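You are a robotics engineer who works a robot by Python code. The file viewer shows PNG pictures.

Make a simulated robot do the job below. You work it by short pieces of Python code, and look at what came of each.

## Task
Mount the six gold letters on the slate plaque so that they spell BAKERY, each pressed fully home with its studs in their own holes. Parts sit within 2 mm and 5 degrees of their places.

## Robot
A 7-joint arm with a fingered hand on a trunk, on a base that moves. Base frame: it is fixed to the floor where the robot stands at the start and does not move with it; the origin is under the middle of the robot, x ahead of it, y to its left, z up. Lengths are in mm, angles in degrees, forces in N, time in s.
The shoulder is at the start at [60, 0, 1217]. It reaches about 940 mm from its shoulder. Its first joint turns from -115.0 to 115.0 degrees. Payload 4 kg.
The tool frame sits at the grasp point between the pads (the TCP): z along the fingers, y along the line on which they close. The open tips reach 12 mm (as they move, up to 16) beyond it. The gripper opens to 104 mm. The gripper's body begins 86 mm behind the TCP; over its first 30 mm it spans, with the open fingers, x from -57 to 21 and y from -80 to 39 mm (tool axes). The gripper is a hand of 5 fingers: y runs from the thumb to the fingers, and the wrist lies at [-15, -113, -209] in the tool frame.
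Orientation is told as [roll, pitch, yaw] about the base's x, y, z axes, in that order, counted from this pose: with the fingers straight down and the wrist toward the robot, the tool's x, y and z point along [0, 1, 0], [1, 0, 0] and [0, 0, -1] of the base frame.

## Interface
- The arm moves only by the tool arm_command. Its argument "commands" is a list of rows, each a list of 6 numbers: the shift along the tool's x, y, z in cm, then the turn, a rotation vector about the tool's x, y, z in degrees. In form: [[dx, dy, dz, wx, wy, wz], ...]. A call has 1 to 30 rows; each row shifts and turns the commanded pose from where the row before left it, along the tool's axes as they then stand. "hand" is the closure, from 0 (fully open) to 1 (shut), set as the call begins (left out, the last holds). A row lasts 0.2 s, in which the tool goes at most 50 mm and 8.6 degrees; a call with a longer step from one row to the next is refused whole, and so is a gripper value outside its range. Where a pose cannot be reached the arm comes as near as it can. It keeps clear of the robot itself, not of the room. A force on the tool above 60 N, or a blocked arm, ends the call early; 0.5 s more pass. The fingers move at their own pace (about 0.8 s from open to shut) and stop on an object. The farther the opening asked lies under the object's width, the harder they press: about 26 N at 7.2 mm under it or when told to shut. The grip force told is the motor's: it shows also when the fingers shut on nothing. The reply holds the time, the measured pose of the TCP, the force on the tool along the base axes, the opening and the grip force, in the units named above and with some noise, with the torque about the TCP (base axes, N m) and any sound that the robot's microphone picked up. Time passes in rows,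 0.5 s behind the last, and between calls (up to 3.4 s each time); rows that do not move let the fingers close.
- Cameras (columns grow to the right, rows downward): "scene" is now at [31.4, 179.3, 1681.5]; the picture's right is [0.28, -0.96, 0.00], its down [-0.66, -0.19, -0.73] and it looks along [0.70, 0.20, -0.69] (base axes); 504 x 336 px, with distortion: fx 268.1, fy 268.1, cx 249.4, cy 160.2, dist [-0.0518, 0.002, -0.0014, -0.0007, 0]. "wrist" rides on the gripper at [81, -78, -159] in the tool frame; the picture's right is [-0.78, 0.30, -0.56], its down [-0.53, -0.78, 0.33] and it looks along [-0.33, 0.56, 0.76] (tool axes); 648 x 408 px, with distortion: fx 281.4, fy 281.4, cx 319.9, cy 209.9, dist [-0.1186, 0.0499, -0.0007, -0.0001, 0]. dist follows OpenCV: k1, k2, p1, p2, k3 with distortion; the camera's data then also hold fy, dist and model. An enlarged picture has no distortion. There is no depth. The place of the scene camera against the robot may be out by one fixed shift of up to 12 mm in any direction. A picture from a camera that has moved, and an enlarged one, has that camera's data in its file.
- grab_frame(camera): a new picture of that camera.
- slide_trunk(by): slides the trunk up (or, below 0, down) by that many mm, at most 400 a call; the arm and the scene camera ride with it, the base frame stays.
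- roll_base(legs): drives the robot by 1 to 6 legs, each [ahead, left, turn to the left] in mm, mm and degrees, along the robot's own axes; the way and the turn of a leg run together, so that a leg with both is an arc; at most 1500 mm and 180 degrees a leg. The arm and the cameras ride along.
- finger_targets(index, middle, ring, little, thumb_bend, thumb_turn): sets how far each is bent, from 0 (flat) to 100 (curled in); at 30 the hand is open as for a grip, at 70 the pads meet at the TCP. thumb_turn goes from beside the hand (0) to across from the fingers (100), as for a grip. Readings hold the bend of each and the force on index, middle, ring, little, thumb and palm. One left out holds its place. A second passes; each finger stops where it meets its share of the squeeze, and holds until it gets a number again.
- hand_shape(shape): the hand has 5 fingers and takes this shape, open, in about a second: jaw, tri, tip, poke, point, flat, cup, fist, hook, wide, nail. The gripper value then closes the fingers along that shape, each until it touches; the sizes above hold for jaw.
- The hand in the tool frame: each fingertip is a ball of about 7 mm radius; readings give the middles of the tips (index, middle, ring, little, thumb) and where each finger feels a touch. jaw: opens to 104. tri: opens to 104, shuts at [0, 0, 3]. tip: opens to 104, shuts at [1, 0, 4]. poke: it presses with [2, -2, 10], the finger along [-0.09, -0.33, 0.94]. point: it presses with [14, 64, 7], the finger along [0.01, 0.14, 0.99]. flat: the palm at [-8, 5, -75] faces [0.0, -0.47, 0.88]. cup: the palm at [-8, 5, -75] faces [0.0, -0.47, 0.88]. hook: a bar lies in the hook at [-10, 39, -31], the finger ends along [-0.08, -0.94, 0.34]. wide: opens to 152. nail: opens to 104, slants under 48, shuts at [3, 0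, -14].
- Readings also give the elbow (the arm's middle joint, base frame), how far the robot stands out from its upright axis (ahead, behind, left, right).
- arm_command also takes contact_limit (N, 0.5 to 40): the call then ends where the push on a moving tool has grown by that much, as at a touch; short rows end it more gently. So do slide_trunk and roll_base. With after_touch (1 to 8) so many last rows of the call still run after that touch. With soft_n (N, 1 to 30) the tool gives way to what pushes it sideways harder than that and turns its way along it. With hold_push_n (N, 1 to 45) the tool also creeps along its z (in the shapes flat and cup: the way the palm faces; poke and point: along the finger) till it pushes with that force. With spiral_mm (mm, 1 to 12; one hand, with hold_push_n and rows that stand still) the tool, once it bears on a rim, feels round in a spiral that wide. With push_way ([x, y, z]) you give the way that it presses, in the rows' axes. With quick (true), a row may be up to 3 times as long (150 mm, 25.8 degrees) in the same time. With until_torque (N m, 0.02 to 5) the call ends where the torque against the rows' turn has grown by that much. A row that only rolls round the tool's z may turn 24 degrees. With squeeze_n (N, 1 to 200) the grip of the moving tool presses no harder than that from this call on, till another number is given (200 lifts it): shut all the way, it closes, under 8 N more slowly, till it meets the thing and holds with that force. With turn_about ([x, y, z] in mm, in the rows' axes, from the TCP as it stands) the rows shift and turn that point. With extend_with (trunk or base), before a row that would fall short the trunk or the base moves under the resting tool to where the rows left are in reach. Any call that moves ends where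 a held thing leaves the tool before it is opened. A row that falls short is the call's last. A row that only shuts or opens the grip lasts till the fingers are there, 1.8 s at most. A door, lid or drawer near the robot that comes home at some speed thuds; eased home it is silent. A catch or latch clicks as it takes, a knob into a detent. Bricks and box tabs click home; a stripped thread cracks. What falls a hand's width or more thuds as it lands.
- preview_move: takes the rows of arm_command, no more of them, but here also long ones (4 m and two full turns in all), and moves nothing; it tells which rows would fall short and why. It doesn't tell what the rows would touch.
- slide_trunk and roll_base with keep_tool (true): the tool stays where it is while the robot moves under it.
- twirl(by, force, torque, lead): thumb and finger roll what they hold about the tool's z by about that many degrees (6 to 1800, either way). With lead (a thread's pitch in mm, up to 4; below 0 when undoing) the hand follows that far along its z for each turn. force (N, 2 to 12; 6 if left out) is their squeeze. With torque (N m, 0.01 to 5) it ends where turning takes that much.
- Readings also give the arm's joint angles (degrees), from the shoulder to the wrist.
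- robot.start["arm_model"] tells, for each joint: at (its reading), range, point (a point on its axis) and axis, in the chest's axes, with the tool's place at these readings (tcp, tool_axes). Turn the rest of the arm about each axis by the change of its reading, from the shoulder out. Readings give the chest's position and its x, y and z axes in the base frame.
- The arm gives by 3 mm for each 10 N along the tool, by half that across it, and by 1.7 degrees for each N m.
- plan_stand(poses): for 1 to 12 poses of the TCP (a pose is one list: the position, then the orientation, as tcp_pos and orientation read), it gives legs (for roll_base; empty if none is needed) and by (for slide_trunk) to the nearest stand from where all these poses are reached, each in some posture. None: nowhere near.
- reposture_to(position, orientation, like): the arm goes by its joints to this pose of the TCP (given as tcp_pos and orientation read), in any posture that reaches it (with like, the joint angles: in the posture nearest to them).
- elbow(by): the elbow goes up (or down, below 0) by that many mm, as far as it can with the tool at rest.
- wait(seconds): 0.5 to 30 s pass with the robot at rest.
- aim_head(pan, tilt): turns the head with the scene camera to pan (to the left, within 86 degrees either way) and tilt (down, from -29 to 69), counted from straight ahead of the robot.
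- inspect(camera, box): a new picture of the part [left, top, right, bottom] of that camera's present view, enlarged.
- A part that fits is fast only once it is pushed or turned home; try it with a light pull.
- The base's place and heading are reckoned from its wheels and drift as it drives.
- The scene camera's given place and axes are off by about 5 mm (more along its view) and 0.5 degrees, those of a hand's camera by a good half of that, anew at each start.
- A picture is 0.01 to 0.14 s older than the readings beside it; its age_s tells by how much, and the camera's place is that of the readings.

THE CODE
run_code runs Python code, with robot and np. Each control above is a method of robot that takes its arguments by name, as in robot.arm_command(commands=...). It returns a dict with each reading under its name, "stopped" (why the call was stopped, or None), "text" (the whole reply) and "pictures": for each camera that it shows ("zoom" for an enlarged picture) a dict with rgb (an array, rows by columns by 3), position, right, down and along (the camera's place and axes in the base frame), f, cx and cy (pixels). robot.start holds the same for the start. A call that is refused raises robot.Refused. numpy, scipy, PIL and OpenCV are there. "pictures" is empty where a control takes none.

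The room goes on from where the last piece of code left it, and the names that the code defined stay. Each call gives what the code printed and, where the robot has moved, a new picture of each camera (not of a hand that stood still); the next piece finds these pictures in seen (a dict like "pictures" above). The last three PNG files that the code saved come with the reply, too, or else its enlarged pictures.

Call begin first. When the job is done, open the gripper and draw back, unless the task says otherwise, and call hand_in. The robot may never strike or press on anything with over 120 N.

Request:
begin()

```text
The code runs in /workdir/runs/start0.
t: 0.0
tcp_pos: [444.3, -159.9, 1185.0]
orientation: [0.0, 0.0, -0.1]
ft_force: [-0.3, 0.1, 0.6]
wrist_torque: [0.01, 0.01, 0.02]
width: 103.5
gripper_force: 0.1
shape: jaw
bend: [30.0, 30.0, 30.0, 30.0, 30.0, 97.0]
finger forces: [0.0, 0.1, 0.0, 0.0, 0.0, 0.0]
fingertips: [[6.3, 57.5, 3.2], [-11.1, 59.5, 4.1], [-27.2, 59.3, 0.5], [-43.2, 57.1, -18.9], [-0.7, -59.3, 1.7]]
joint angles: [36.1, 2.8, 3.1, 116.8, 36.1, 33.5, -58.8]
elbow: [75.4, -9.9, 1564.8]
trunk travel left (down, up): [-797.0, 193.0]
robot x, y, heading: [-1.7, 1.2, 0.0]
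stands out: [520.0, 276.0, 276.0, 276.0]
chest position: [0.3, 0.7, 1216.0]
chest axes: [[1.0, 0.0, -0.0007], [0.0, 1.0, -0.0002], [0.0007, 0.0002, 1.0]]
head pan, tilt: [16.1, 43.3]
at 0 s; pictures: scene, wrist
```

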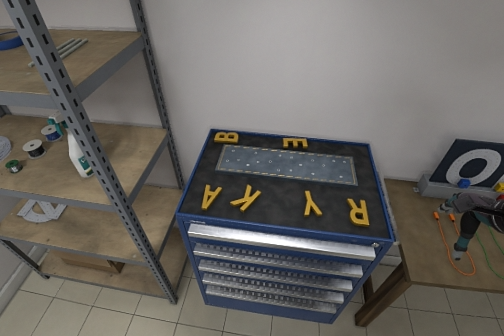

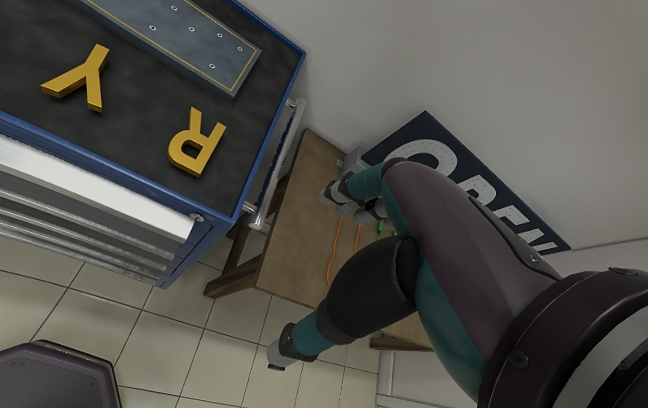

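```python
print(robot.start.keys())
for k,v in robot.start['pictures'].items():
    print(k,{a:(b if a!='rgb' else b.shape) for a,b in v.items()})
print(robot.start['arm_model'])
r=robot.inspect(camera='scene',box=[170,110,400,250])
print({a:(b if a!='rgb' else b.shape) for a,b in r['pictures']['zoom'].items()})
print(r['text'])
```

```text
dict_keys(['stopped', 'text', 't', 'tcp_pos', 'orientation', 'ft_force', 'wrist_torque', 'width', 'gripper_force', 'shape', 'bend', 'finger forces', 'fingertips', 'joint angles', 'elbow', 'trunk travel left (down, up)', 'robot x, y, heading', 'stands out', 'chest position', 'chest axes', 'head pan, tilt', 'pictures', 'arm_model'])
scene {'position': array([  31.4,  179.3, 1681.5]), 'right': array([ 0.2779, -0.9606,  0.    ]), 'down': array([-0.6599, -0.1909, -0.7267]), 'along': array([ 0.6981,  0.2019, -0.687 ]), 'f': 268.1, 'cx': 249.4, 'cy': 160.2, 'fy': 268.1, 'dist': array([-0.0518,  0.002 , -0.0014, -0.0007,  0.    ]), 'model': 'radial', 'age_s': 0.041, 'rgb': (336, 504, 3)}
wrist {'position': array([ 365.7,  -80.6, 1341.6]), 'right': array([ 0.2955, -0.7754,  0.5582]), 'down': array([-0.777 , -0.535 , -0.3318]), 'along': array([ 0.5558, -0.3356, -0.7606]), 'f': 281.4, 'cx': 319.9, 'cy': 209.9, 'fy': 281.4, 'dist': array([-1.186e-01,  4.990e-02, -7.000e-04, -1.000e-04,  0.000e+00]), 'model': 'radial', 'age_s': 0.017, 'rgb': (408, 648, 3)}
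{'at': [36.1, 2.77, 3.09, 116.82, 36.14, 33.53, -58.84], 'range': [[-112.0, 112.0], [-18.0, 155.0], [-147.0, 147.0], [2.0, 152.0], [-164.0, 164.0], [-115.0, 115.0], [-172.0, 172.0]], 'point': [[59.2, -0.3, -99.8], [59.1, -0.3, 0.2], [63.2, -3.3, 105.0], [72.6, -10.4, 349.8], [154.4, -63.3, 294.5], [328.2, -175.8, 177.1], [370.3, -175.8, 121.2]], 'axis': [[0.0007, 0.0002, -1.0], [0.5892, 0.808, 0.0006], [0.0384, -0.0288, 0.9988], [0.5448, 0.8385, 0.0032], [0.7303, -0.4726, -0.4933], [0.6831, 0.5173, 0.5156], [0.6024, 0.0001, -0.7982]], 'slides': [False, False, False, False, False, False, False], 'tcp': [441.8, -160.7, -32.1], 'tool_axes': [[0.0, 1.0, 0.0002], [1.0, 0.0, 0.0007], [0.0007, 0.0002, -1.0]]}
{'position': array([  31.4,  179.3, 1681.5]), 'right': array([ 0.2779, -0.9606,  0.    ]), 'down': array([-0.6599, -0.1909, -0.7267]), 'along': array([ 0.6981,  0.2019, -0.687 ]), 'f': 575.6, 'cx': 172.2, 'cy': 121.4, 'age_s': 0.041, 'rgb': (332, 504, 3)}
2.15 times; it has an f, cx and cy of its own
at 0 s; pictures: 002_zoom.png
```

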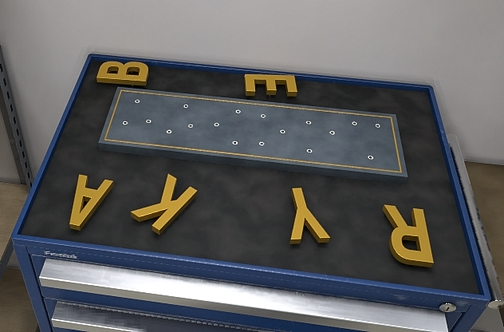

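```python
import cv2, numpy as np
from PIL import Image
def save(name,rgb,scale=1):
    im=Image.fromarray(np.ascontiguousarray(rgb).astype(np.uint8))
    if scale!=1: im=im.resize((int(im.width*scale),int(im.height*scale)),Image.LANCZOS)
    im.save(name)
def zoom(cam,box):
    return robot.inspect(camera=cam,box=[int(b) for b in box])['pictures']['zoom']
z1=zoom('scene',[208,125,292,181]); z2=zoom('scene',[280,132,364,188]); z3=zoom('scene',[190,170,274,226])
save('a.png',z1['rgb'],2);save('b.png',z2['rgb'],2);save('c.png',z3['rgb'],2)
```

```text
at 0 s; pictures: a.png, b.png, c.png
```

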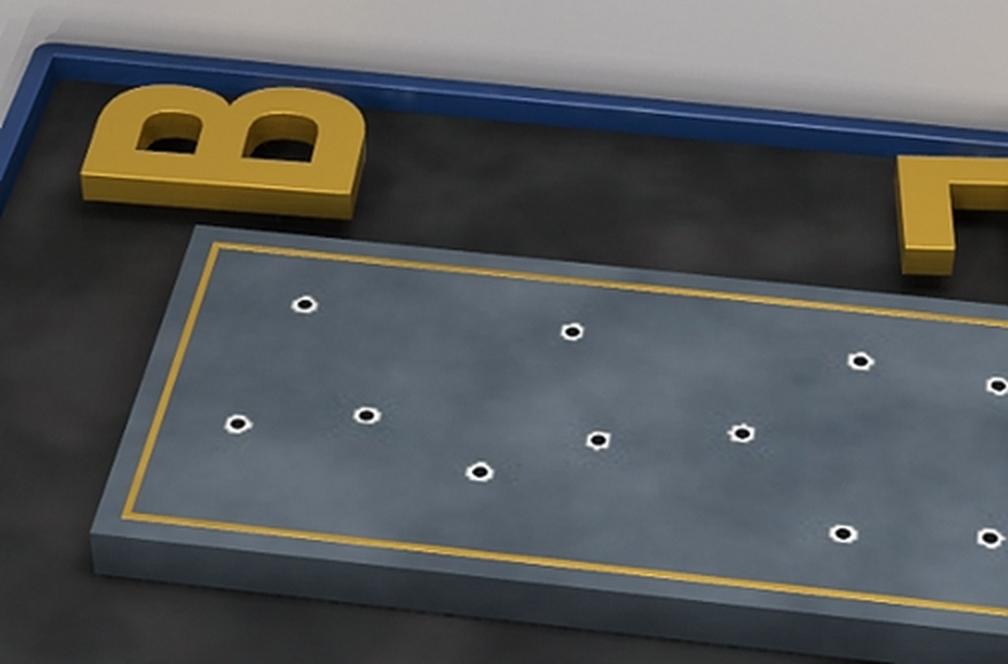

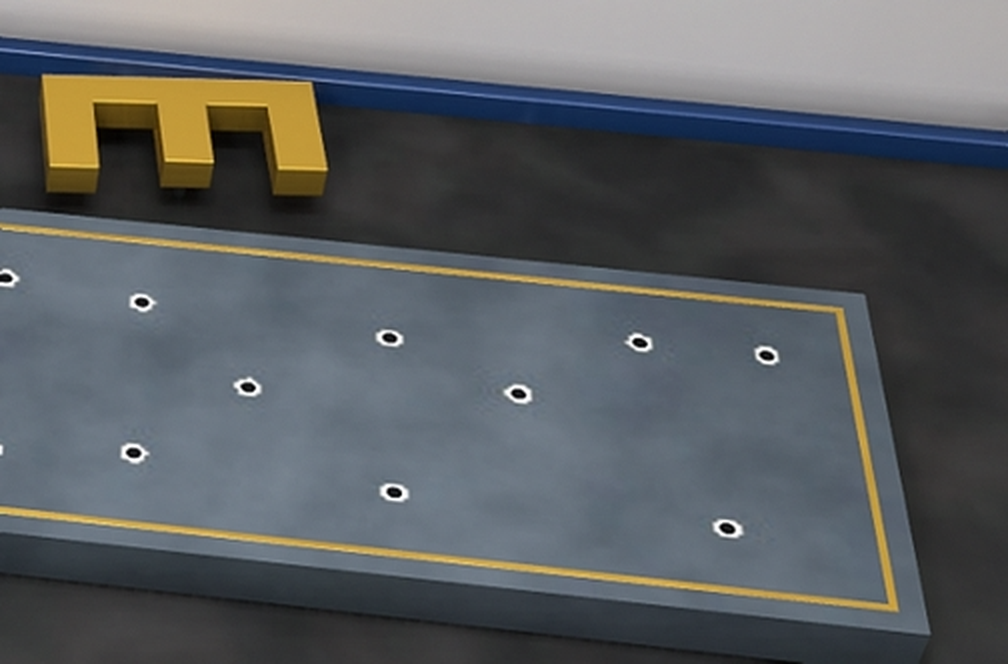

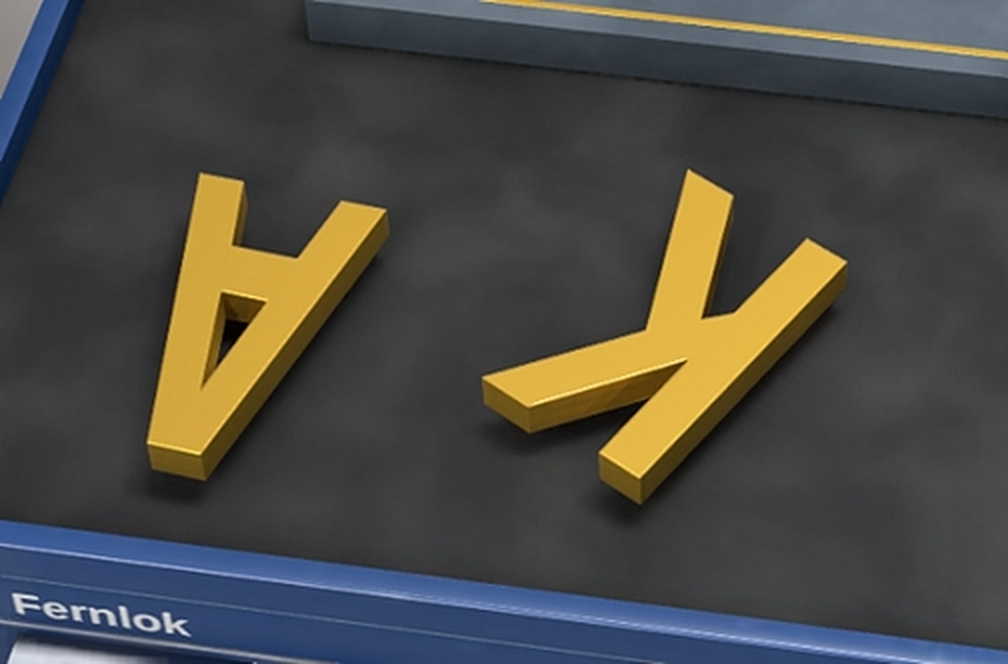

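```python
from scipy.spatial.transform import Rotation as Rot
def Kmat(p): return np.array([[p['f'],0,p['cx']],[0,p.get('fy',p['f']),p['cy']],[0,0,1.]])
def camR(p):
    R=np.array([p['right'],p['down'],p['along']],float).T
    U,S,Vt=np.linalg.svd(R); return U@Vt
def rays(p,uv):
    uv=np.array(uv,float).reshape(-1,1,2)
    d=p.get('dist',None)
    n=cv2.undistortPointsIter(uv,Kmat(p),np.array(d,float) if d is not None else np.zeros(5),None,None,(3,50,1e-9)).reshape(-1,2)
    v=np.c_[n,np.ones(len(n))]@camR(p).T
    return v/np.linalg.norm(v,axis=1)[:,None]
def onz(p,uv,z):
    v=rays(p,uv); o=np.array(p['position'],float)
    return o+v*((z-o[2])/v[:,2])[:,None]
def proj(p,P):
    P=np.array(P,float).reshape(-1,3); c=(P-p['position'])@camR(p)
    d=p.get('dist',None)
    return cv2.projectPoints(c,np.zeros(3),np.zeros(3),Kmat(p),np.array(d,float) if d is not None else np.zeros(5))[0].reshape(-1,2)
def tri(obs):
    A=np.zeros((3,3));b=np.zeros(3)
    L=[]
    for p,uv in obs:
        v=rays(p,uv)[0];M=np.eye(3)-np.outer(v,v);A+=M;b+=M@p['position'];L.append((M,p['position']))
    X=np.linalg.solve(A,b)
    return X,[float(np.linalg.norm(M@(X-o))) for M,o in L]
np.set_printoptions(precision=2,suppress=True,linewidth=160)
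W=robot.start['pictures']['wrist'];S=robot.start['pictures']['scene']
for a,b in [((727/2,528/2),(212,66)),((766/2,355/2),(240,49)),((639/2,342/2),(220,33)),((394/2,492/2),(153,28)),((518/2,394/2),(191,28))]:
    print(tri([(z2,a),(W,b)]))
zw=zoom('wrist',[30,0,300,190]); save('a.png',zw['rgb'],2)
```

```text
(array([767.21,  41.55, 963.67]), [1.6702379602061896, 1.6702379602062367])
(array([856.54,  31.35, 959.56]), [1.198067602806625, 1.1980676028065977])
(array([843.61,  73.08, 968.05]), [0.1610081740358521, 0.16100817403554268])
(array([752.18, 143.09, 965.65]), [1.5441391668238353, 1.5441391668241702])
(array([806.75, 109.5 , 967.36]), [0.9540798368407936, 0.954079836840852])
at 0 s; pictures: a.png
```

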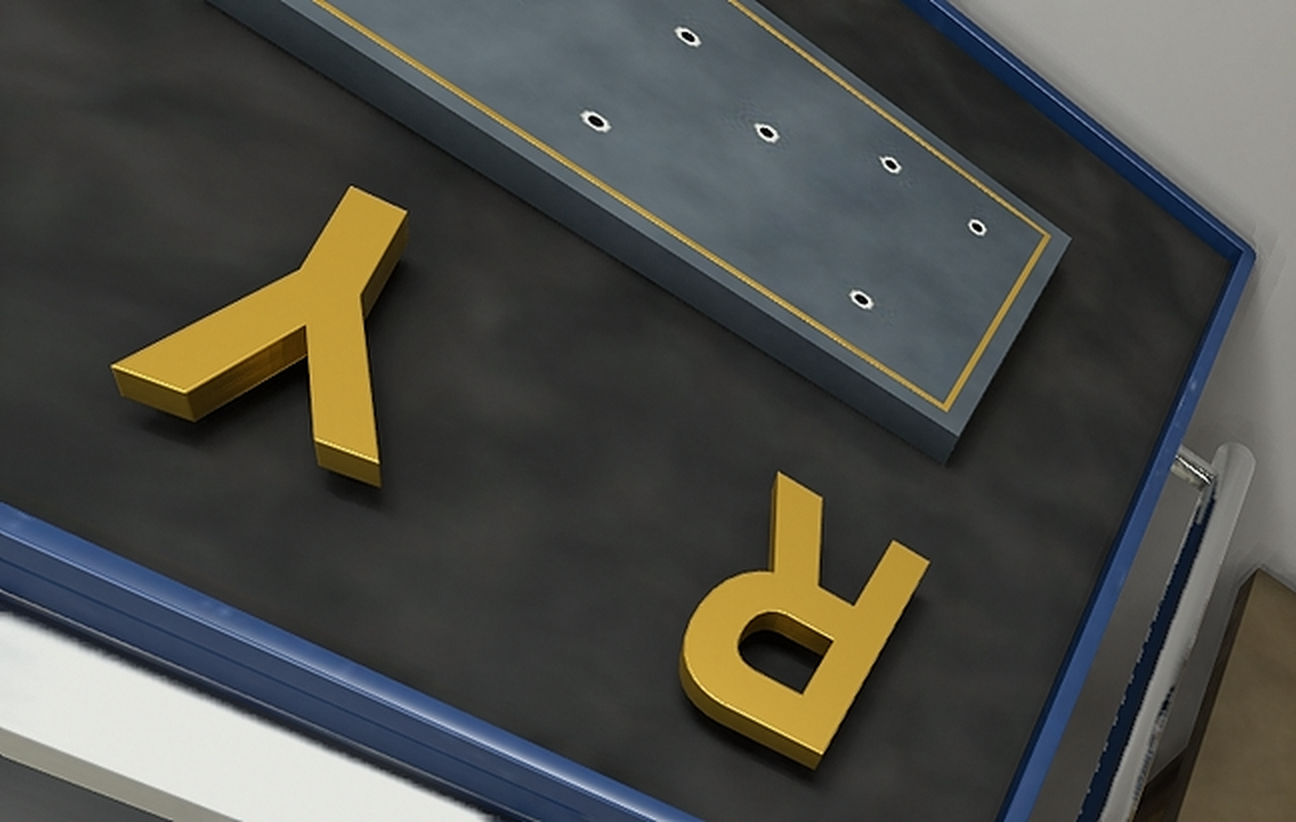

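```python
def ortho(p,z,x0,x1,y0,y1,res=0.5):
    # image up = +x, image right = -y
    xs=np.arange(x1,x0,-res); ys=np.arange(y1,y0,-res)
    X,Y=np.meshgrid(xs,ys,indexing='ij')
    P=np.c_[X.ravel(),Y.ravel(),np.full(X.size,z)]
    c=(P-p['position'])@camR(p)
    x=c[:,0]/c[:,2];y=c[:,1]/c[:,2]
    d=p.get('dist',None)
    if d is not None:
        r2=x*x+y*y;k=1+d[0]*r2+d[1]*r2*r2+d[4]*r2**3
        x,y=x*k+2*d[2]*x*y+d[3]*(r2+2*x*x),y*k+d[2]*(r2+2*y*y)+2*d[3]*x*y
    u=(x*p['f']+p['cx']);v=(y*p.get('fy',p['f'])+p['cy'])
    u[c[:,2]<=0]=-10
    return cv2.remap(p['rgb'],u.reshape(X.shape).astype(np.float32),v.reshape(X.shape).astype(np.float32),cv2.INTER_CUBIC)
def grid(im,x1,y1,res,step=50):
    im=im.copy();h,w=im.shape[:2]
    for x in np.arange(np.floor(x1/step)*step,x1-h*res,-step):
        r=int(round((x1-x)/res)); cv2.line(im,(0,r),(12,r),(255,0,0),1); cv2.putText(im,str(int(x)),(14,r+4),0,0.4,(255,80,80),1)
    for y in np.arange(np.floor(y1/step)*step,y1-w*res,-step):
        c=int(round((y1-y)/res)); cv2.line(im,(c,0),(c,12),(255,0,0),1); cv2.putText(im,str(int(y)),(c-10,24),0,0.4,(255,80,80),1)
    return im
zz=zoom('scene',[170,110,400,250])
o=ortho(zz,965,450,1000,-100,700,0.6)
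save('a.png',grid(o,1000,700,0.6))
```

```text
at 0 s; pictures: a.png
```

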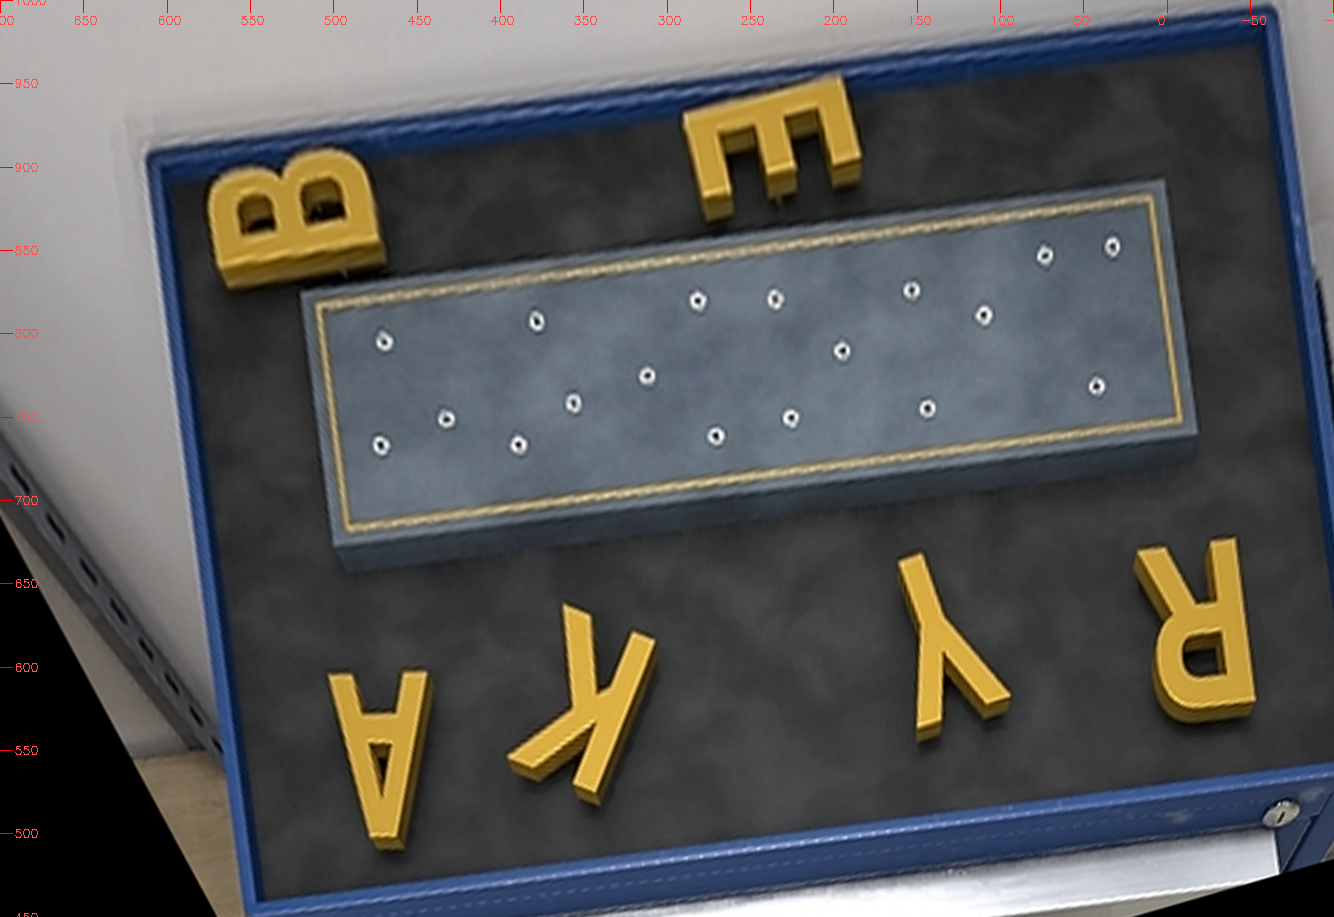

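```python
print('shelf foot',onz(S,[(176,302),(47,277),(188,250)],0))
print('cab foot',onz(S,[(205,305),(333,323)],0))
print('table foot',onz(S,[(358,324)],0))
print('cab top',onz(S,[(177,214),(393,240),(210,129),(370,143)],955))
r=robot.aim_head(pan=45,tilt=50)
print(r['text'])
p=robot.grab_frame(camera='scene')['pictures']['scene'];save('a.png',p['rgb'],2);SL=p
r=robot.aim_head(pan=10,tilt=69)
p=robot.grab_frame(camera='scene')['pictures']['scene'];save('b.png',p['rgb'],2);SD=p
```

```text
shelf foot [[ 442.63  750.78    0.  ]
 [ 326.26 1617.8     0.  ]
 [ 771.57  826.93    0.  ]]
cab foot [[ 476.73  579.34    0.  ]
 [ 583.72 -153.24    0.  ]]
table foot [[ 614.8  -291.43    0.  ]]
cab top [[ 457.69  548.97  955.  ]
 [ 550.53 -126.56  955.  ]
 [ 916.78  620.14  955.  ]
 [1015.74  -73.78  955.  ]]
t: 1.3
tcp_pos: [444.1, -159.8, 1184.6]
orientation: [0.0, 0.1, -0.1]
ft_force: [-1.2, -0.5, 0.1]
wrist_torque: [0.0, 0.0, -0.02]
width: 103.5
gripper_force: 0.0
shape: jaw
bend: [30.0, 30.0, 30.0, 30.0, 30.0, 97.0]
finger forces: [0.1, 0.0, 0.0, 0.0, 0.0, 0.1]
fingertips: [[6.3, 57.5, 3.2], [-11.1, 59.5, 4.1], [-27.2, 59.3, 0.5], [-43.2, 57.1, -18.9], [-0.7, -59.3, 1.7]]
joint angles: [36.1, 2.8, 3.1, 116.8, 36.1, 33.5, -58.8]
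elbow: [75.4, -9.9, 1564.8]
trunk travel left (down, up): [-797.0, 193.0]
robot x, y, heading: [-1.7, 1.2, 0.0]
stands out: [519.0, 276.0, 284.0, 276.0]
chest position: [0.2, 0.7, 1216.0]
chest axes: [[1.0, 0.0, -0.0007], [0.0, 1.0, -0.0003], [0.0007, 0.0003, 1.0]]
head pan, tilt: [45.0, 50.0]
at 3 s; pictures: scene, wrist, a.png, b.png
```

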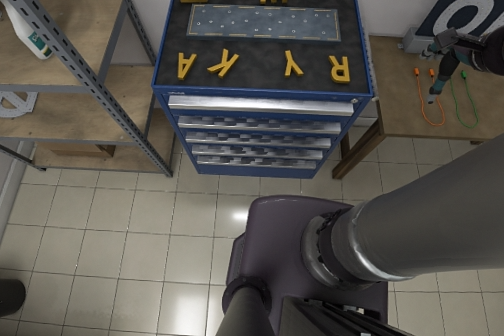

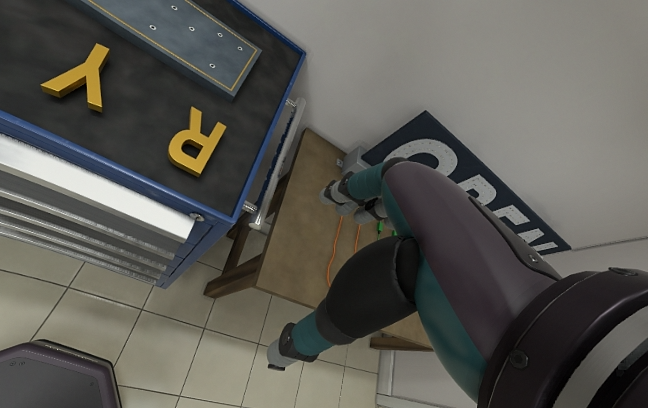

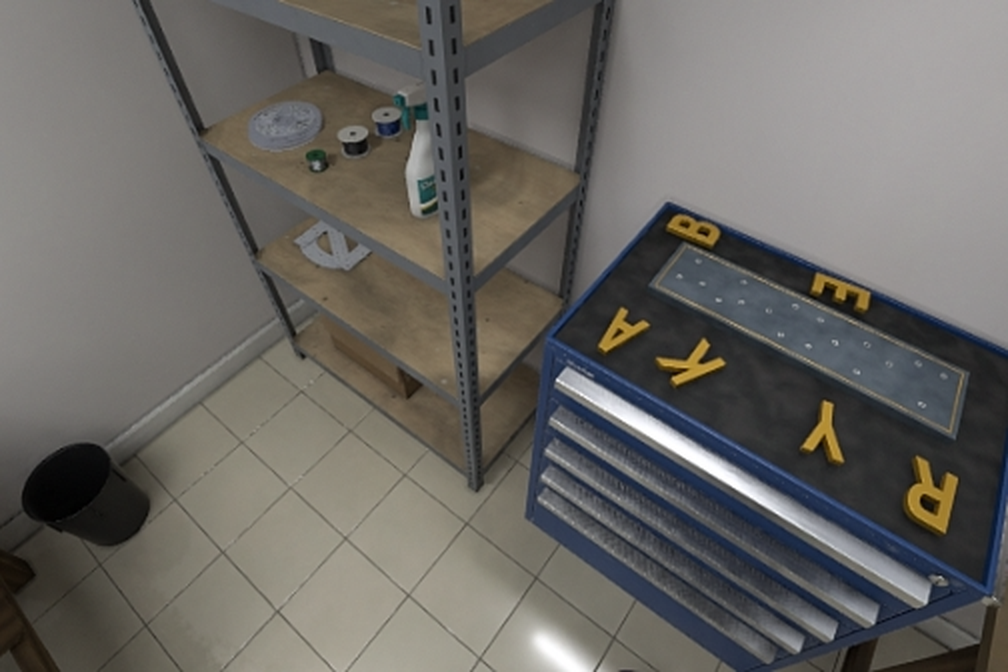

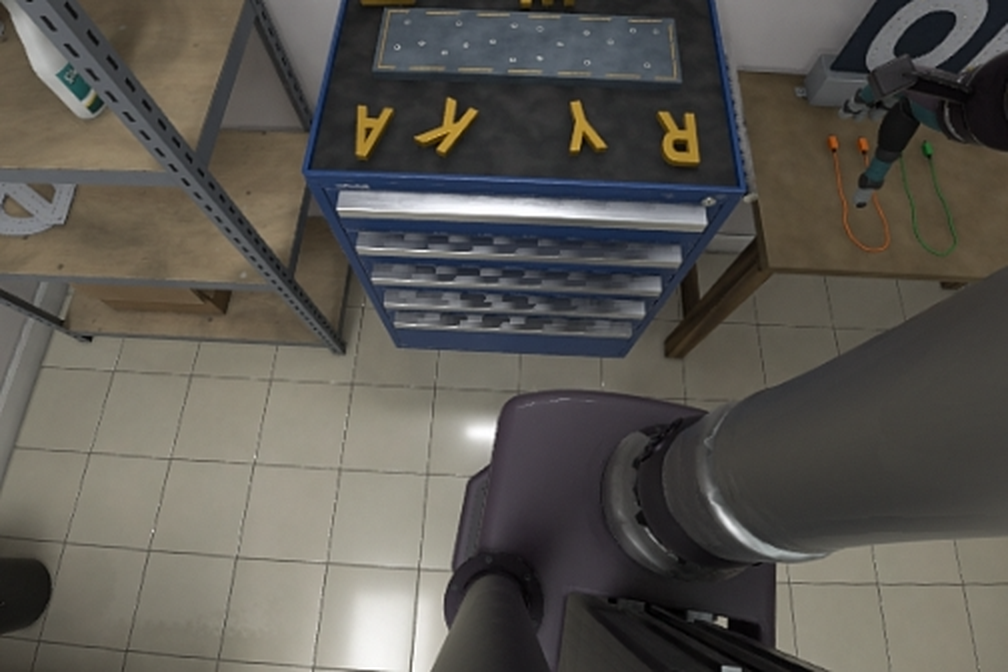

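```python
from scipy.optimize import least_squares
AM=robot.start['arm_model']
q0=np.array(AM['at']);PT=np.array(AM['point']);AX=np.array(AM['axis']);AX/=np.linalg.norm(AX,axis=1)[:,None];RG=np.array(AM['range'])
def fk(q):
    R=np.eye(3);t=np.zeros(3);pts=[]
    for i in range(7):
        pts.append(R@PT[i]+t)
        Ri=Rot.from_rotvec(AX[i]*np.radians(q[i]-q0[i])).as_matrix()
        t=t+R@(PT[i]-Ri@PT[i]);R=R@Ri
    return R@np.array(AM['tcp'])+t,R@np.array(AM['tool_axes']).T,pts
R0=np.array([[0,1,0],[1,0,0],[0,0,-1.]]).T
def Rof(o): return Rot.from_euler('xyz',o,degrees=True).as_matrix()@R0
def oof(R): return Rot.from_matrix(R@R0.T).as_euler('xyz',degrees=True)
def ik(p,R,qs,w=0.02):
    def f(q):
        a,b,_=fk(q)
        mid=RG.mean(1);half=(RG[:,1]-RG[:,0])/2
        return np.r_[a-p,300*Rot.from_matrix(b@R.T).as_rotvec(),w*(q-qs)*0.3,1.0*((q-mid)/half)**3]
    s=least_squares(f,np.clip(qs,RG[:,0]+3,RG[:,1]-3),bounds=(RG[:,0]+2,RG[:,1]-2),max_nfev=60)
    return s.x,np.linalg.norm(s.fun[:6])
for P in [(500,0,-240),(650,0,-240),(450,250,-240),(450,-250,-240)]:
    print(P)
    for sgn in (1,-1):
        q=q0.copy()
        for yaw in range(0,181,30):
            q,e=ik(np.array(P),Rof([0,0,sgn*yaw]),q)
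            print('  ',sgn*yaw,q.round(0),round(e,1),fk(q)[2][3].round(0))
```

```text
(500, 0, -240)
   0 [ 24.  36.  24. 124.  31. -17. -42.] 0.0 [247. -85. 283.]
   30 [ 46.  45.  41. 118.  10.  -1. -60.] 0.0 [ 229. -177.  250.]
   60 [ 52.  53.  49. 108.  -2.  24. -79.] 0.0 [ 230. -223.  210.]
   90 [ 51.  61.  53.  95. -12.  48. -94.] 0.0 [ 255. -238.  167.]
   120 [  45.   68.   58.   84.  -22.   71. -110.] 0.0 [ 291. -228.  130.]
   150 [  36.   71.   57.   77.  -30.   87. -129.] 0.0 [ 326. -195.  116.]
   180 [  28.   70.   55.   75.  -40.   97. -150.] 0.0 [ 348. -157.  119.]
   0 [ 24.  36.  24. 124.  31. -17. -42.] 0.0 [247. -85. 283.]
   -30 [ 14.  37.  25. 122.  72. -35. -48.] 0.0 [264. -52. 279.]
   -60 [ 11.  42.  30. 114.  97. -55. -42.] 0.0 [290. -47. 259.]
   -90 [ 11.  49.  34. 102. 114. -72. -30.] 0.0 [318. -51. 230.]
   -120 [ 13.  56.  38.  90. 126. -85. -15.] 0.0 [341. -67. 197.]
   -150 [ 20.  63.  45.  80. 135. -94.   5.] 0.0 [ 353. -105.  158.]
   -180 [ 29.  71.  57.  75. 139. -97.  31.] 0.0 [ 348. -163.  112.]
(650, 0, -240)
   0 [  0.  47.  -2.  94.  45.   3. -45.] 0.0 [315.  -0. 239.]
   30 [ 21.  51.  19.  87.  34.  17. -73.] 0.0 [315. -98. 218.]
   60 [ 27.  59.  27.  74.  20.  40. -89.] 0.0 [ 328. -135.  179.]
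   90 [  26.   69.   35.   56.    5.   66. -102.] 0.0 [ 353. -145.  124.]
   120 [  19.   79.   40.   35.   -8.   92. -121.] 0.0 [ 384. -112.   66.]
   150 [   6.   86.   18.   14.   -0.  113. -149.] 3.1 [407. -35.  24.]
   180 [   6.   83.   40.   23.  -35.  113. -170.] 16.7 [405. -37.  41.]
   0 [  0.  47.  -2.  94.  45.   3. -45.] 0.0 [315.  -0. 239.]
   -30 [-36.  59. -46.  92.  47.  16.   4.] 0.0 [300. 176. 182.]
   -60 [-46.  74. -64.  82.  39.  40.  51.] 0.0 [292. 242.  98.]
   -90 [-41.  79. -66.  66.  31.  65.  85.] 0.0 [318. 225.  67.]
   -120 [-29.  81. -59.  46.  26.  90. 114.] 0.0 [361. 167.  58.]
   -150 [-14.  85. -47.  23.  27. 111. 146.] 0.0 [397.  85.  33.]
   -180 [-11.  84. -47.  26.  43. 113. 170.] 19.6 [401.  63.  40.]
(450, 250, -240)
   0 [-23.  38.  21. 117.  79. -34. -51.] 0.0 [259.  84. 275.]
   30 [ -6.  39.  29. 120.  47. -19. -57.] 0.0 [280.  22. 271.]
   60 [  9.  45.  38. 115.  26.  -0. -72.] 0.0 [302. -39. 249.]
   90 [ 14.  52.  43. 104.   9.  24. -85.] 0.0 [325. -67. 217.]
   120 [ 14.  60.  49.  91.  -7.  48. -96.] 0.0 [355. -73. 173.]
   150 [   9.   68.   55.   79.  -19.   71. -110.] 0.0 [381. -51. 129.]
   180 [   1.   72.   56.   71.  -28.   89. -129.] 0.0 [391.  -5. 110.]
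   0 [-23.  38.  21. 117.  79. -34. -51.] 0.0 [259.  84. 275.]
   -30 [-23.  44.  28. 108. 101. -56. -44.] 0.0 [283.  95. 251.]
   -60 [-23.  51.  33.  96. 115. -74. -32.] 0.0 [311. 105. 219.]
   -90 [-21.  58.  37.  83. 127. -88. -16.] 0.0 [338. 104. 184.]
   -120 [-15.  66.  45.  73. 136. -97.   5.] 0.0 [368.  80. 144.]
   -150 [  -5.   74.   58.   68.  139. -100.   31.] 0.0 [393.  30. 100.]
   -180 [  6.  82.  72.  71. 136. -95.  59.] 0.0 [404. -35.  51.]
(450, -250, -240)
   0 [  72.   44.   35.  113.   53.    6. -103.] 0.0 [ 133. -232.  252.]
   30 [  68.   46.   27.  102.   34.   32. -108.] 0.0 [ 156. -235.  241.]
   60 [  66.   53.   30.   89.   15.   53. -115.] 0.0 [ 172. -257.  210.]
   90 [  65.   62.   39.   78.   -5.   72. -124.] 0.0 [ 188. -280.  166.]
   120 [  62.   68.   48.   70.  -23.   89. -137.] 0.0 [ 214. -286.  130.]
   150 [  56.   70.   51.   69.  -38.   98. -156.] 0.0 [ 241. -275.  120.]
   180 [  59.   77.   67.   75.  -64.  108. -170.] 0.0 [ 236. -293.   77.]
   0 [  72.   44.   35.  113.   53.    6. -103.] 0.0 [ 133. -232.  252.]
   -30 [ 66.  42.  36. 119.  47. -19. -66.] 0.0 [ 152. -214.  262.]
   -60 [ 52.  40.  31. 118.  72. -36. -55.] 0.0 [ 197. -180.  267.]
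   -90 [ 46.  44.  32. 110.  95. -55. -46.] 0.0 [ 230. -176.  250.]
   -120 [ 43.  50.  34.  98. 112. -72. -34.] 0.0 [ 256. -185.  223.]
   -150 [ 44.  57.  36.  85. 126. -85. -19.] 0.0 [ 271. -204.  190.]
   -180 [ 49.  64.  42.  75. 135. -95.   0.] 0.0 [ 266. -238.  153.]
at 3 s; pictures: none, as the robot has not moved
```

```python
r=robot.roll_base(legs=[[0,165,0],[100,0,7.8]])
print(r['text'])
r=robot.aim_head(pan=-12,tilt=48)
ST=r
```

```text
t: 5.3
tcp_pos: [562.6, 71.1, 1182.9]
orientation: [0.0, 0.1, 7.7]
ft_force: [0.2, -0.2, -0.4]
wrist_torque: [0.02, 0.04, 0.04]
width: 103.6
gripper_force: 0.0
shape: jaw
bend: [30.0, 30.0, 30.0, 30.0, 30.0, 97.0]
finger forces: [0.0, 0.0, 0.0, 0.1, 0.0, 0.0]
fingertips: [[6.3, 57.5, 3.2], [-11.1, 59.5, 4.1], [-27.2, 59.3, 0.5], [-43.2, 57.1, -18.9], [-0.7, -59.3, 1.7]]
joint angles: [36.1, 2.8, 3.1, 116.8, 36.1, 33.5, -58.8]
elbow: [176.2, 170.3, 1566.7]
trunk travel left (down, up): [-797.0, 193.0]
robot x, y, heading: [98.8, 169.4, 7.9]
stands out: [520.0, 276.0, 276.0, 276.0]
chest position: [102.1, 169.5, 1216.7]
chest axes: [[0.991, 0.1341, -0.0011], [-0.1341, 0.991, -0.0002], [0.0011, 0.0004, 1.0]]
head pan, tilt: [10.0, 68.7]
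at 7 s; pictures: scene, wrist
```

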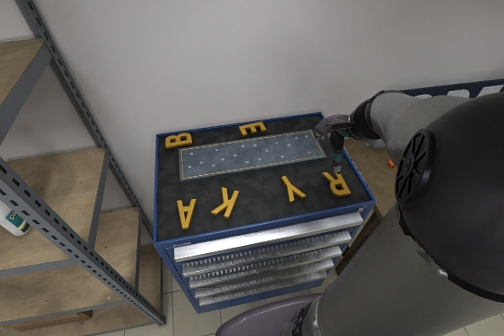

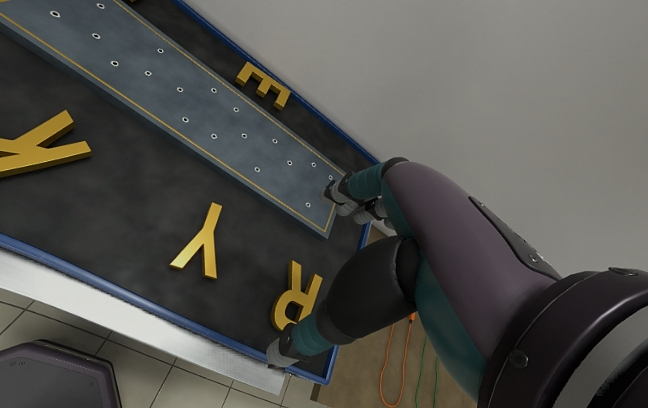

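```python
def state():
    global ST
    ST=robot.wait(seconds=0.5); return ST
def pose(r=None):
    r=r or ST
    return np.array(r['tcp_pos'],float),Rof(r['orientation'])
def mkrows(p0,Ra,p1,Rb,smm=30,sdeg=7):
    rv=Rot.from_matrix(Ra.T@Rb).as_rotvec()
    n=int(max(1,np.ceil(np.linalg.norm(p1-p0)/smm),np.ceil(np.degrees(np.linalg.norm(rv))/sdeg)))
    rows=[];R=Ra.copy();dR=Rot.from_rotvec(rv/n).as_matrix()
    for i in range(n):
        rows.append([float(v) for v in np.r_[R.T@(p1-p0)/n/10,np.degrees(rv/n)]]);R=R@dR
    return rows
def brief(r):
    return 'tcp %s ori %s F %s T %s w %.1f gf %.1f stop %s'%(r['tcp_pos'],r['orientation'],r['ft_force'],r['wrist_torque'],r['width'],r['gripper_force'],r['stopped'])
def cmd(rows,**k):
    global ST
    for i in range(0,len(rows),30):
        ST=robot.arm_command(commands=rows[i:i+30],**k)
        if ST['stopped']: break
    return ST
def goto(p,o=None,smm=30,sdeg=7,check=True,v=True,**k):
    p0,Ra=pose(); Rb=Ra if o is None else (o if np.shape(o)==(3,3) else Rof(o))
    rows=mkrows(p0,Ra,np.array(p,float),Rb,smm,sdeg)
    r=cmd(rows,**k)
    if v: print(brief(r))
    return r
def prev(p,o):
    p0,Ra=pose(); Rb=o if np.shape(o)==(3,3) else Rof(o)
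    return robot.preview_move(commands=mkrows(p0,Ra,np.array(p,float),Rb,100,20))['text']
state()
for i in range(4):
    g=robot.grab_frame(camera='wrist');p=g['pictures']['wrist'];print(p['position'],np.array2string(p['along'],precision=4),np.array2string(p['right'],precision=4),g.keys())
    state();print(brief(ST))
print(prev([740,120,1080],[0,0,7.8]))
r=goto([740,120,1080],[0,0,7.8]);print(r['text'])
```

```text
[ 474.   140.2 1342.1] [ 0.5929 -0.2555 -0.7637] [ 0.3996 -0.7301  0.5544] dict_keys(['stopped', 'text', 'taken', 'pictures'])
tcp [562.3, 71.0, 1183.3] ori [0.0, 0.1, 7.7] F [0.7, 0.3, -0.4] T [-0.02, -0.01, -0.02] w 103.6 gf 0.1 stop None
[ 474.   140.2 1342.1] [ 0.5929 -0.2555 -0.7636] [ 0.3996 -0.7301  0.5545] dict_keys(['stopped', 'text', 'taken', 'pictures'])
tcp [562.3, 71.0, 1183.3] ori [0.0, 0.1, 7.7] F [0.3, 1.2, 0.6] T [-0.03, 0.02, 0.0] w 103.6 gf 0.1 stop None
[ 474.   140.2 1342.1] [ 0.5929 -0.2555 -0.7637] [ 0.3996 -0.7301  0.5544] dict_keys(['stopped', 'text', 'taken', 'pictures'])
tcp [562.3, 71.0, 1183.3] ori [0.0, 0.1, 7.7] F [-0.2, 0.0, 0.5] T [0.0, 0.01, 0.0] w 103.6 gf 0.1 stop None
[ 474.   140.2 1342.1] [ 0.5929 -0.2555 -0.7637] [ 0.3996 -0.7301  0.5544] dict_keys(['stopped', 'text', 'taken', 'pictures'])
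tcp [562.3, 71.0, 1183.3] ori [0.0, 0.1, 7.7] F [0.4, -1.2, -0.5] T [0.0, 0.02, -0.01] w 103.6 gf 0.1 stop None
every row is in reach
fingertips at the last pose, as now bent (base frame): [[795.0, 133.0, 1077.0], [799.0, 117.0, 1076.0], [801.0, 100.0, 1080.0], [801.0, 85.0, 1099.0], [680.0, 111.0, 1078.0]]
tcp [737.9, 120.9, 1080.2] ori [0.0, 0.1, 7.7] F [0.3, -0.2, -0.7] T [-0.01, 0.03, -0.02] w 103.6 gf 0.1 stop None
t: 12.0
tcp_pos: [737.9, 120.9, 1080.2]
orientation: [0.0, 0.1, 7.7]
ft_force: [0.3, -0.2, -0.7]
wrist_torque: [-0.01, 0.03, -0.02]
width: 103.6
gripper_force: 0.1
shape: jaw
bend: [30.0, 30.0, 30.0, 30.0, 30.0, 97.0]
finger forces: [0.1, 0.1, 0.0, 0.1, 0.0, 0.0]
fingertips: [[6.3, 57.5, 3.2], [-11.1, 59.5, 4.1], [-27.2, 59.3, 0.5], [-43.2, 57.1, -18.9], [-0.7, -59.3, 1.7]]
joint angles: [20.6, 34.3, 2.9, 93.7, 30.4, 19.1, -44.7]
elbow: [352.7, 131.8, 1509.2]
joints allow a turn about the tool's z of: [160.0, -130.0]
trunk travel left (down, up): [-797.0, 193.0]
robot x, y, heading: [99.1, 169.4, 7.9]
stands out: [700.0, 276.0, 276.0, 276.0]
chest position: [103.5, 170.3, 1217.2]
chest axes: [[0.9909, 0.1343, -0.0015], [-0.1343, 0.9909, -0.0001], [0.0015, 0.0003, 1.0]]
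head pan, tilt: [-12.0, 48.1]
at 12 s; pictures: scene, wrist
```

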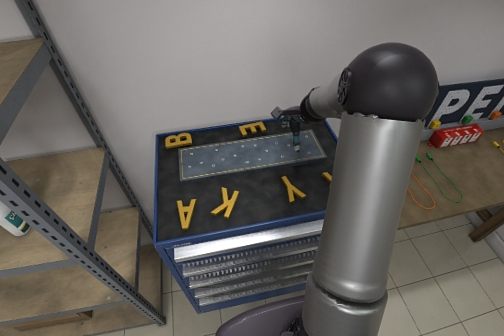

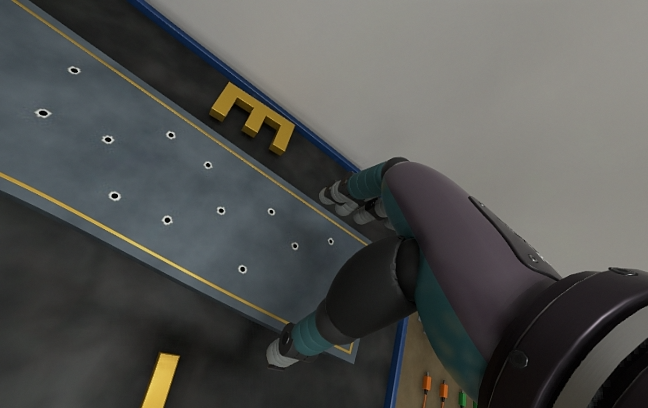

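```python
import time
t=time.time();za=zoom('wrist',[90,165,198,233]);print(time.time()-t,za['rgb'].shape,za['f'],za['cx'],za['cy'])
zb=zoom('wrist',[195,75,321,160]);print(time.time()-t)
save('a.png',za['rgb'],2);save('b.png',zb['rgb'],2)
```

```text
0.4846317768096924 (411, 648, 3) 1512.4 1317.4 267.0
0.881171703338623
at 12 s; pictures: a.png, b.png
```

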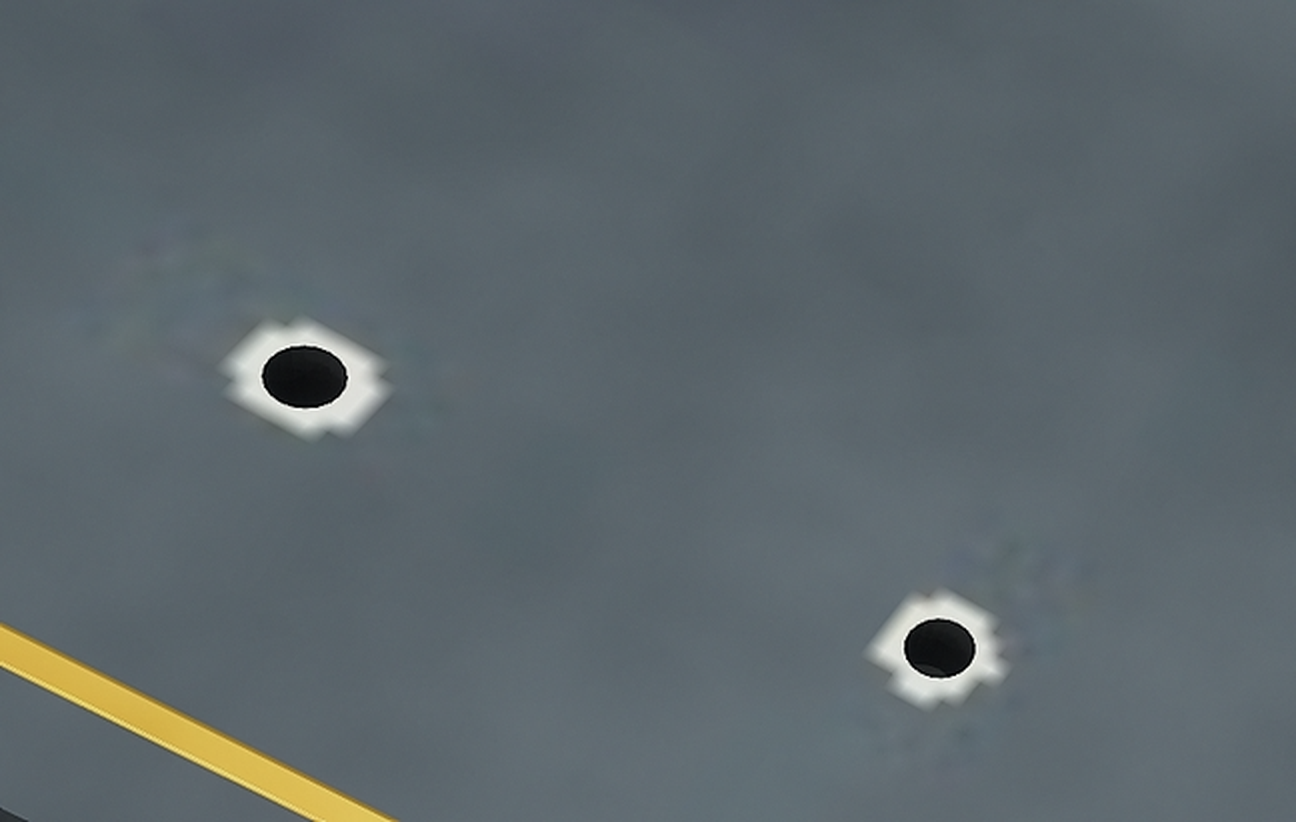

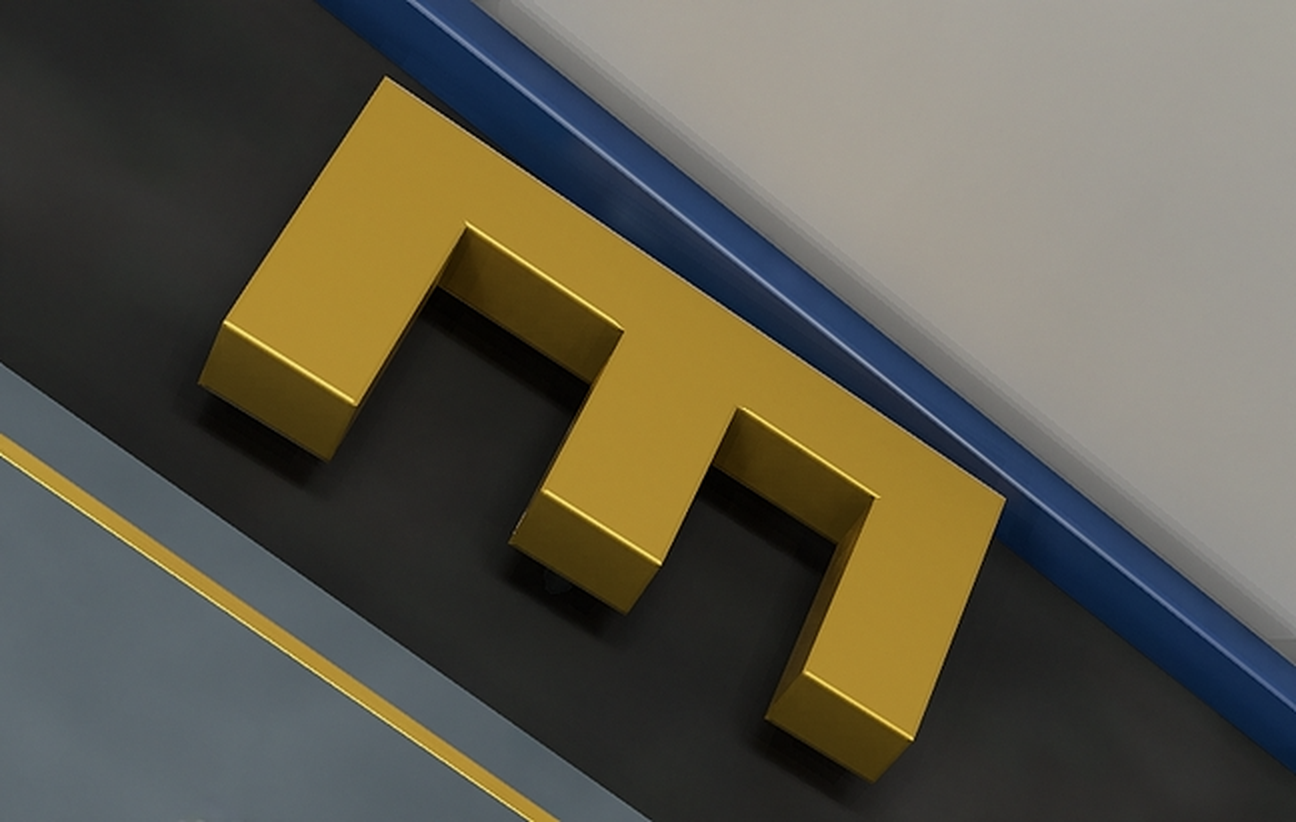

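```python
from scipy import ndimage as ndi
H0=np.array([(794,469),(733,471),(749,431),(807,378),(733,388),(758,356),(774,312),(820,281),(739,270),(820,234),(749,225),(790,195),(826,153),(755,143),(811,109),(847,73),(852,32),(768,42)],float)
H=np.c_[H0,np.full(18,965.)]
def find_holes(p):
    g=p['rgb'].astype(float);mn=g.min(2);gray=g.mean(2)
    white=(mn>140)&((g.max(2)-mn)<45)
    fill=ndi.binary_fill_holes(white);inner=fill&~white
    lab,n=ndi.label(inner);out=[]
    for i,sl in enumerate(ndi.find_objects(lab)):
        m=lab[sl]==i+1;a=m.sum()
        if a<12 or a>6000: continue
        if np.median(gray[sl][m])>70: continue
        y0,y1,x0,x1=sl[0].start-3,sl[0].stop+3,sl[1].start-3,sl[1].stop+3
        if y0<0 or x0<0 or y1>gray.shape[0] or x1>gray.shape[1]: continue
        mm=lab[y0:y1,x0:x1]==i+1;gg=gray[y0:y1,x0:x1]
        ring=ndi.binary_dilation(mm,iterations=2)&~mm;wv=np.median(gg[ring]);
        w=np.clip((wv*0.85-gg)/(wv*0.85-60),0,1)*ndi.binary_dilation(mm,iterations=1)
        yy,xx=np.mgrid[y0:y1,x0:x1];s=w.sum();u=(w*xx).sum()/s;v=(w*yy).sum()/s
        C=np.cov(np.c_[xx.ravel(),yy.ravel()].T,aweights=w.ravel(),bias=True)
        ell=4*np.pi*np.sqrt(np.linalg.det(C))
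        if abs(ell/s-1)>0.12: continue
        out.append((u,v,s))
    return np.array(out).reshape(-1,3)
def meta(p): return {k:v for k,v in p.items() if k!='rgb'}
SIZE={'wrist':(648,408),'scene':(504,336)}
def hole_obs(cam,zf=3.5,idx=None):
    full=robot.grab_frame(camera=cam)['pictures'][cam];Wd,Ht=SIZE[cam]
    uv=proj(full,H);dep=(H-full['position'])@full['along']
    ang=dep/np.linalg.norm(H-full['position'],axis=1)
    todo=[i for i in (range(18) if idx is None else idx) if ang[i]>0.55 and 8<uv[i,0]<Wd-8 and 8<uv[i,1]<Ht-8]
    bw,bh=Wd/zf,Ht/zf;obs={}
    while todo:
        i=todo[0];best=None
        for dx in np.linspace(-.35,.35,5):
            for dy in np.linspace(-.3,.3,5):
                l=np.clip(uv[i,0]+(dx-.5)*bw,0,Wd-bw);t=np.clip(uv[i,1]+(dy-.5)*bh,0,Ht-bh)
                ins=[j for j in todo if l+.12*bw<uv[j,0]<l+.88*bw and t+.15*bh<uv[j,1]<t+.85*bh]
                sc=len(ins)-0.1*(abs(dx)+abs(dy))
                if best is None or sc>best[0]: best=(sc,l,t,ins)
        _,l,t,ins=best;z=zoom(cam,[l,t,l+bw,t+bh]);f=find_holes(z)
        if len(f):
            P=onz(z,f[:,:2],H[:,2].mean())
            for k in range(len(f)):
                d=np.linalg.norm(H[:,:2]-P[k,:2],axis=1);j=int(d.argmin())
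                if d[j]<17: obs[j]=((f[k,0]-z['cx'])/z['f'],(f[k,1]-z['cy'])/z['f'],f[k,2]/z['f']**2)
        todo=[j for j in todo if j not in ins and j!=i and j not in obs]
    return dict(cam=cam,full=full,obs=obs,st={k:ST[k] for k in ('tcp_pos','orientation','joint angles','chest position','chest axes')})
V=[]
def view():
    state();v=hole_obs('wrist');V.append(v);print(len(V)-1,sorted(v['obs']));return v
v=view()
for p,o in [([740,280,1080],[0,0,7.8]),([730,400,1060],[0,0,7.8]),([720,330,1060],[0,0,-35]),([740,250,1060],[0,0,-80])]:
    goto(p,o);view()
```

```text
0 [3, 5, 6, 7, 8, 9, 10, 11, 12, 13, 14, 15]
tcp [740.9, 280.5, 1082.8] ori [-0.1, 0.1, 7.7] F [0.8, 0.4, -0.1] T [0.02, 0.05, 0.04] w 103.6 gf 0.0 stop None
1 [0, 1, 2, 3, 4, 5, 6, 7, 9]
tcp [730.6, 399.3, 1058.1] ori [0.0, -0.2, 8.0] F [-0.7, 0.5, 0.4] T [0.0, 0.0, 0.04] w 103.6 gf 0.0 stop None
2 [0]
tcp [718.3, 330.0, 1059.5] ori [0.1, 0.2, -35.0] F [0.2, -0.3, 0.2] T [-0.01, 0.01, 0.02] w 103.6 gf 0.1 stop None
3 [0, 3]
tcp [738.6, 251.1, 1058.4] ori [0.1, 0.0, -79.8] F [0.1, 0.5, 0.8] T [0.0, -0.03, 0.0] w 103.6 gf 0.1 stop None
4 [3, 7, 9]
at 23 s; pictures: scene, wrist, 063_zoom.png, 064_zoom.png, 065_zoom.png
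```

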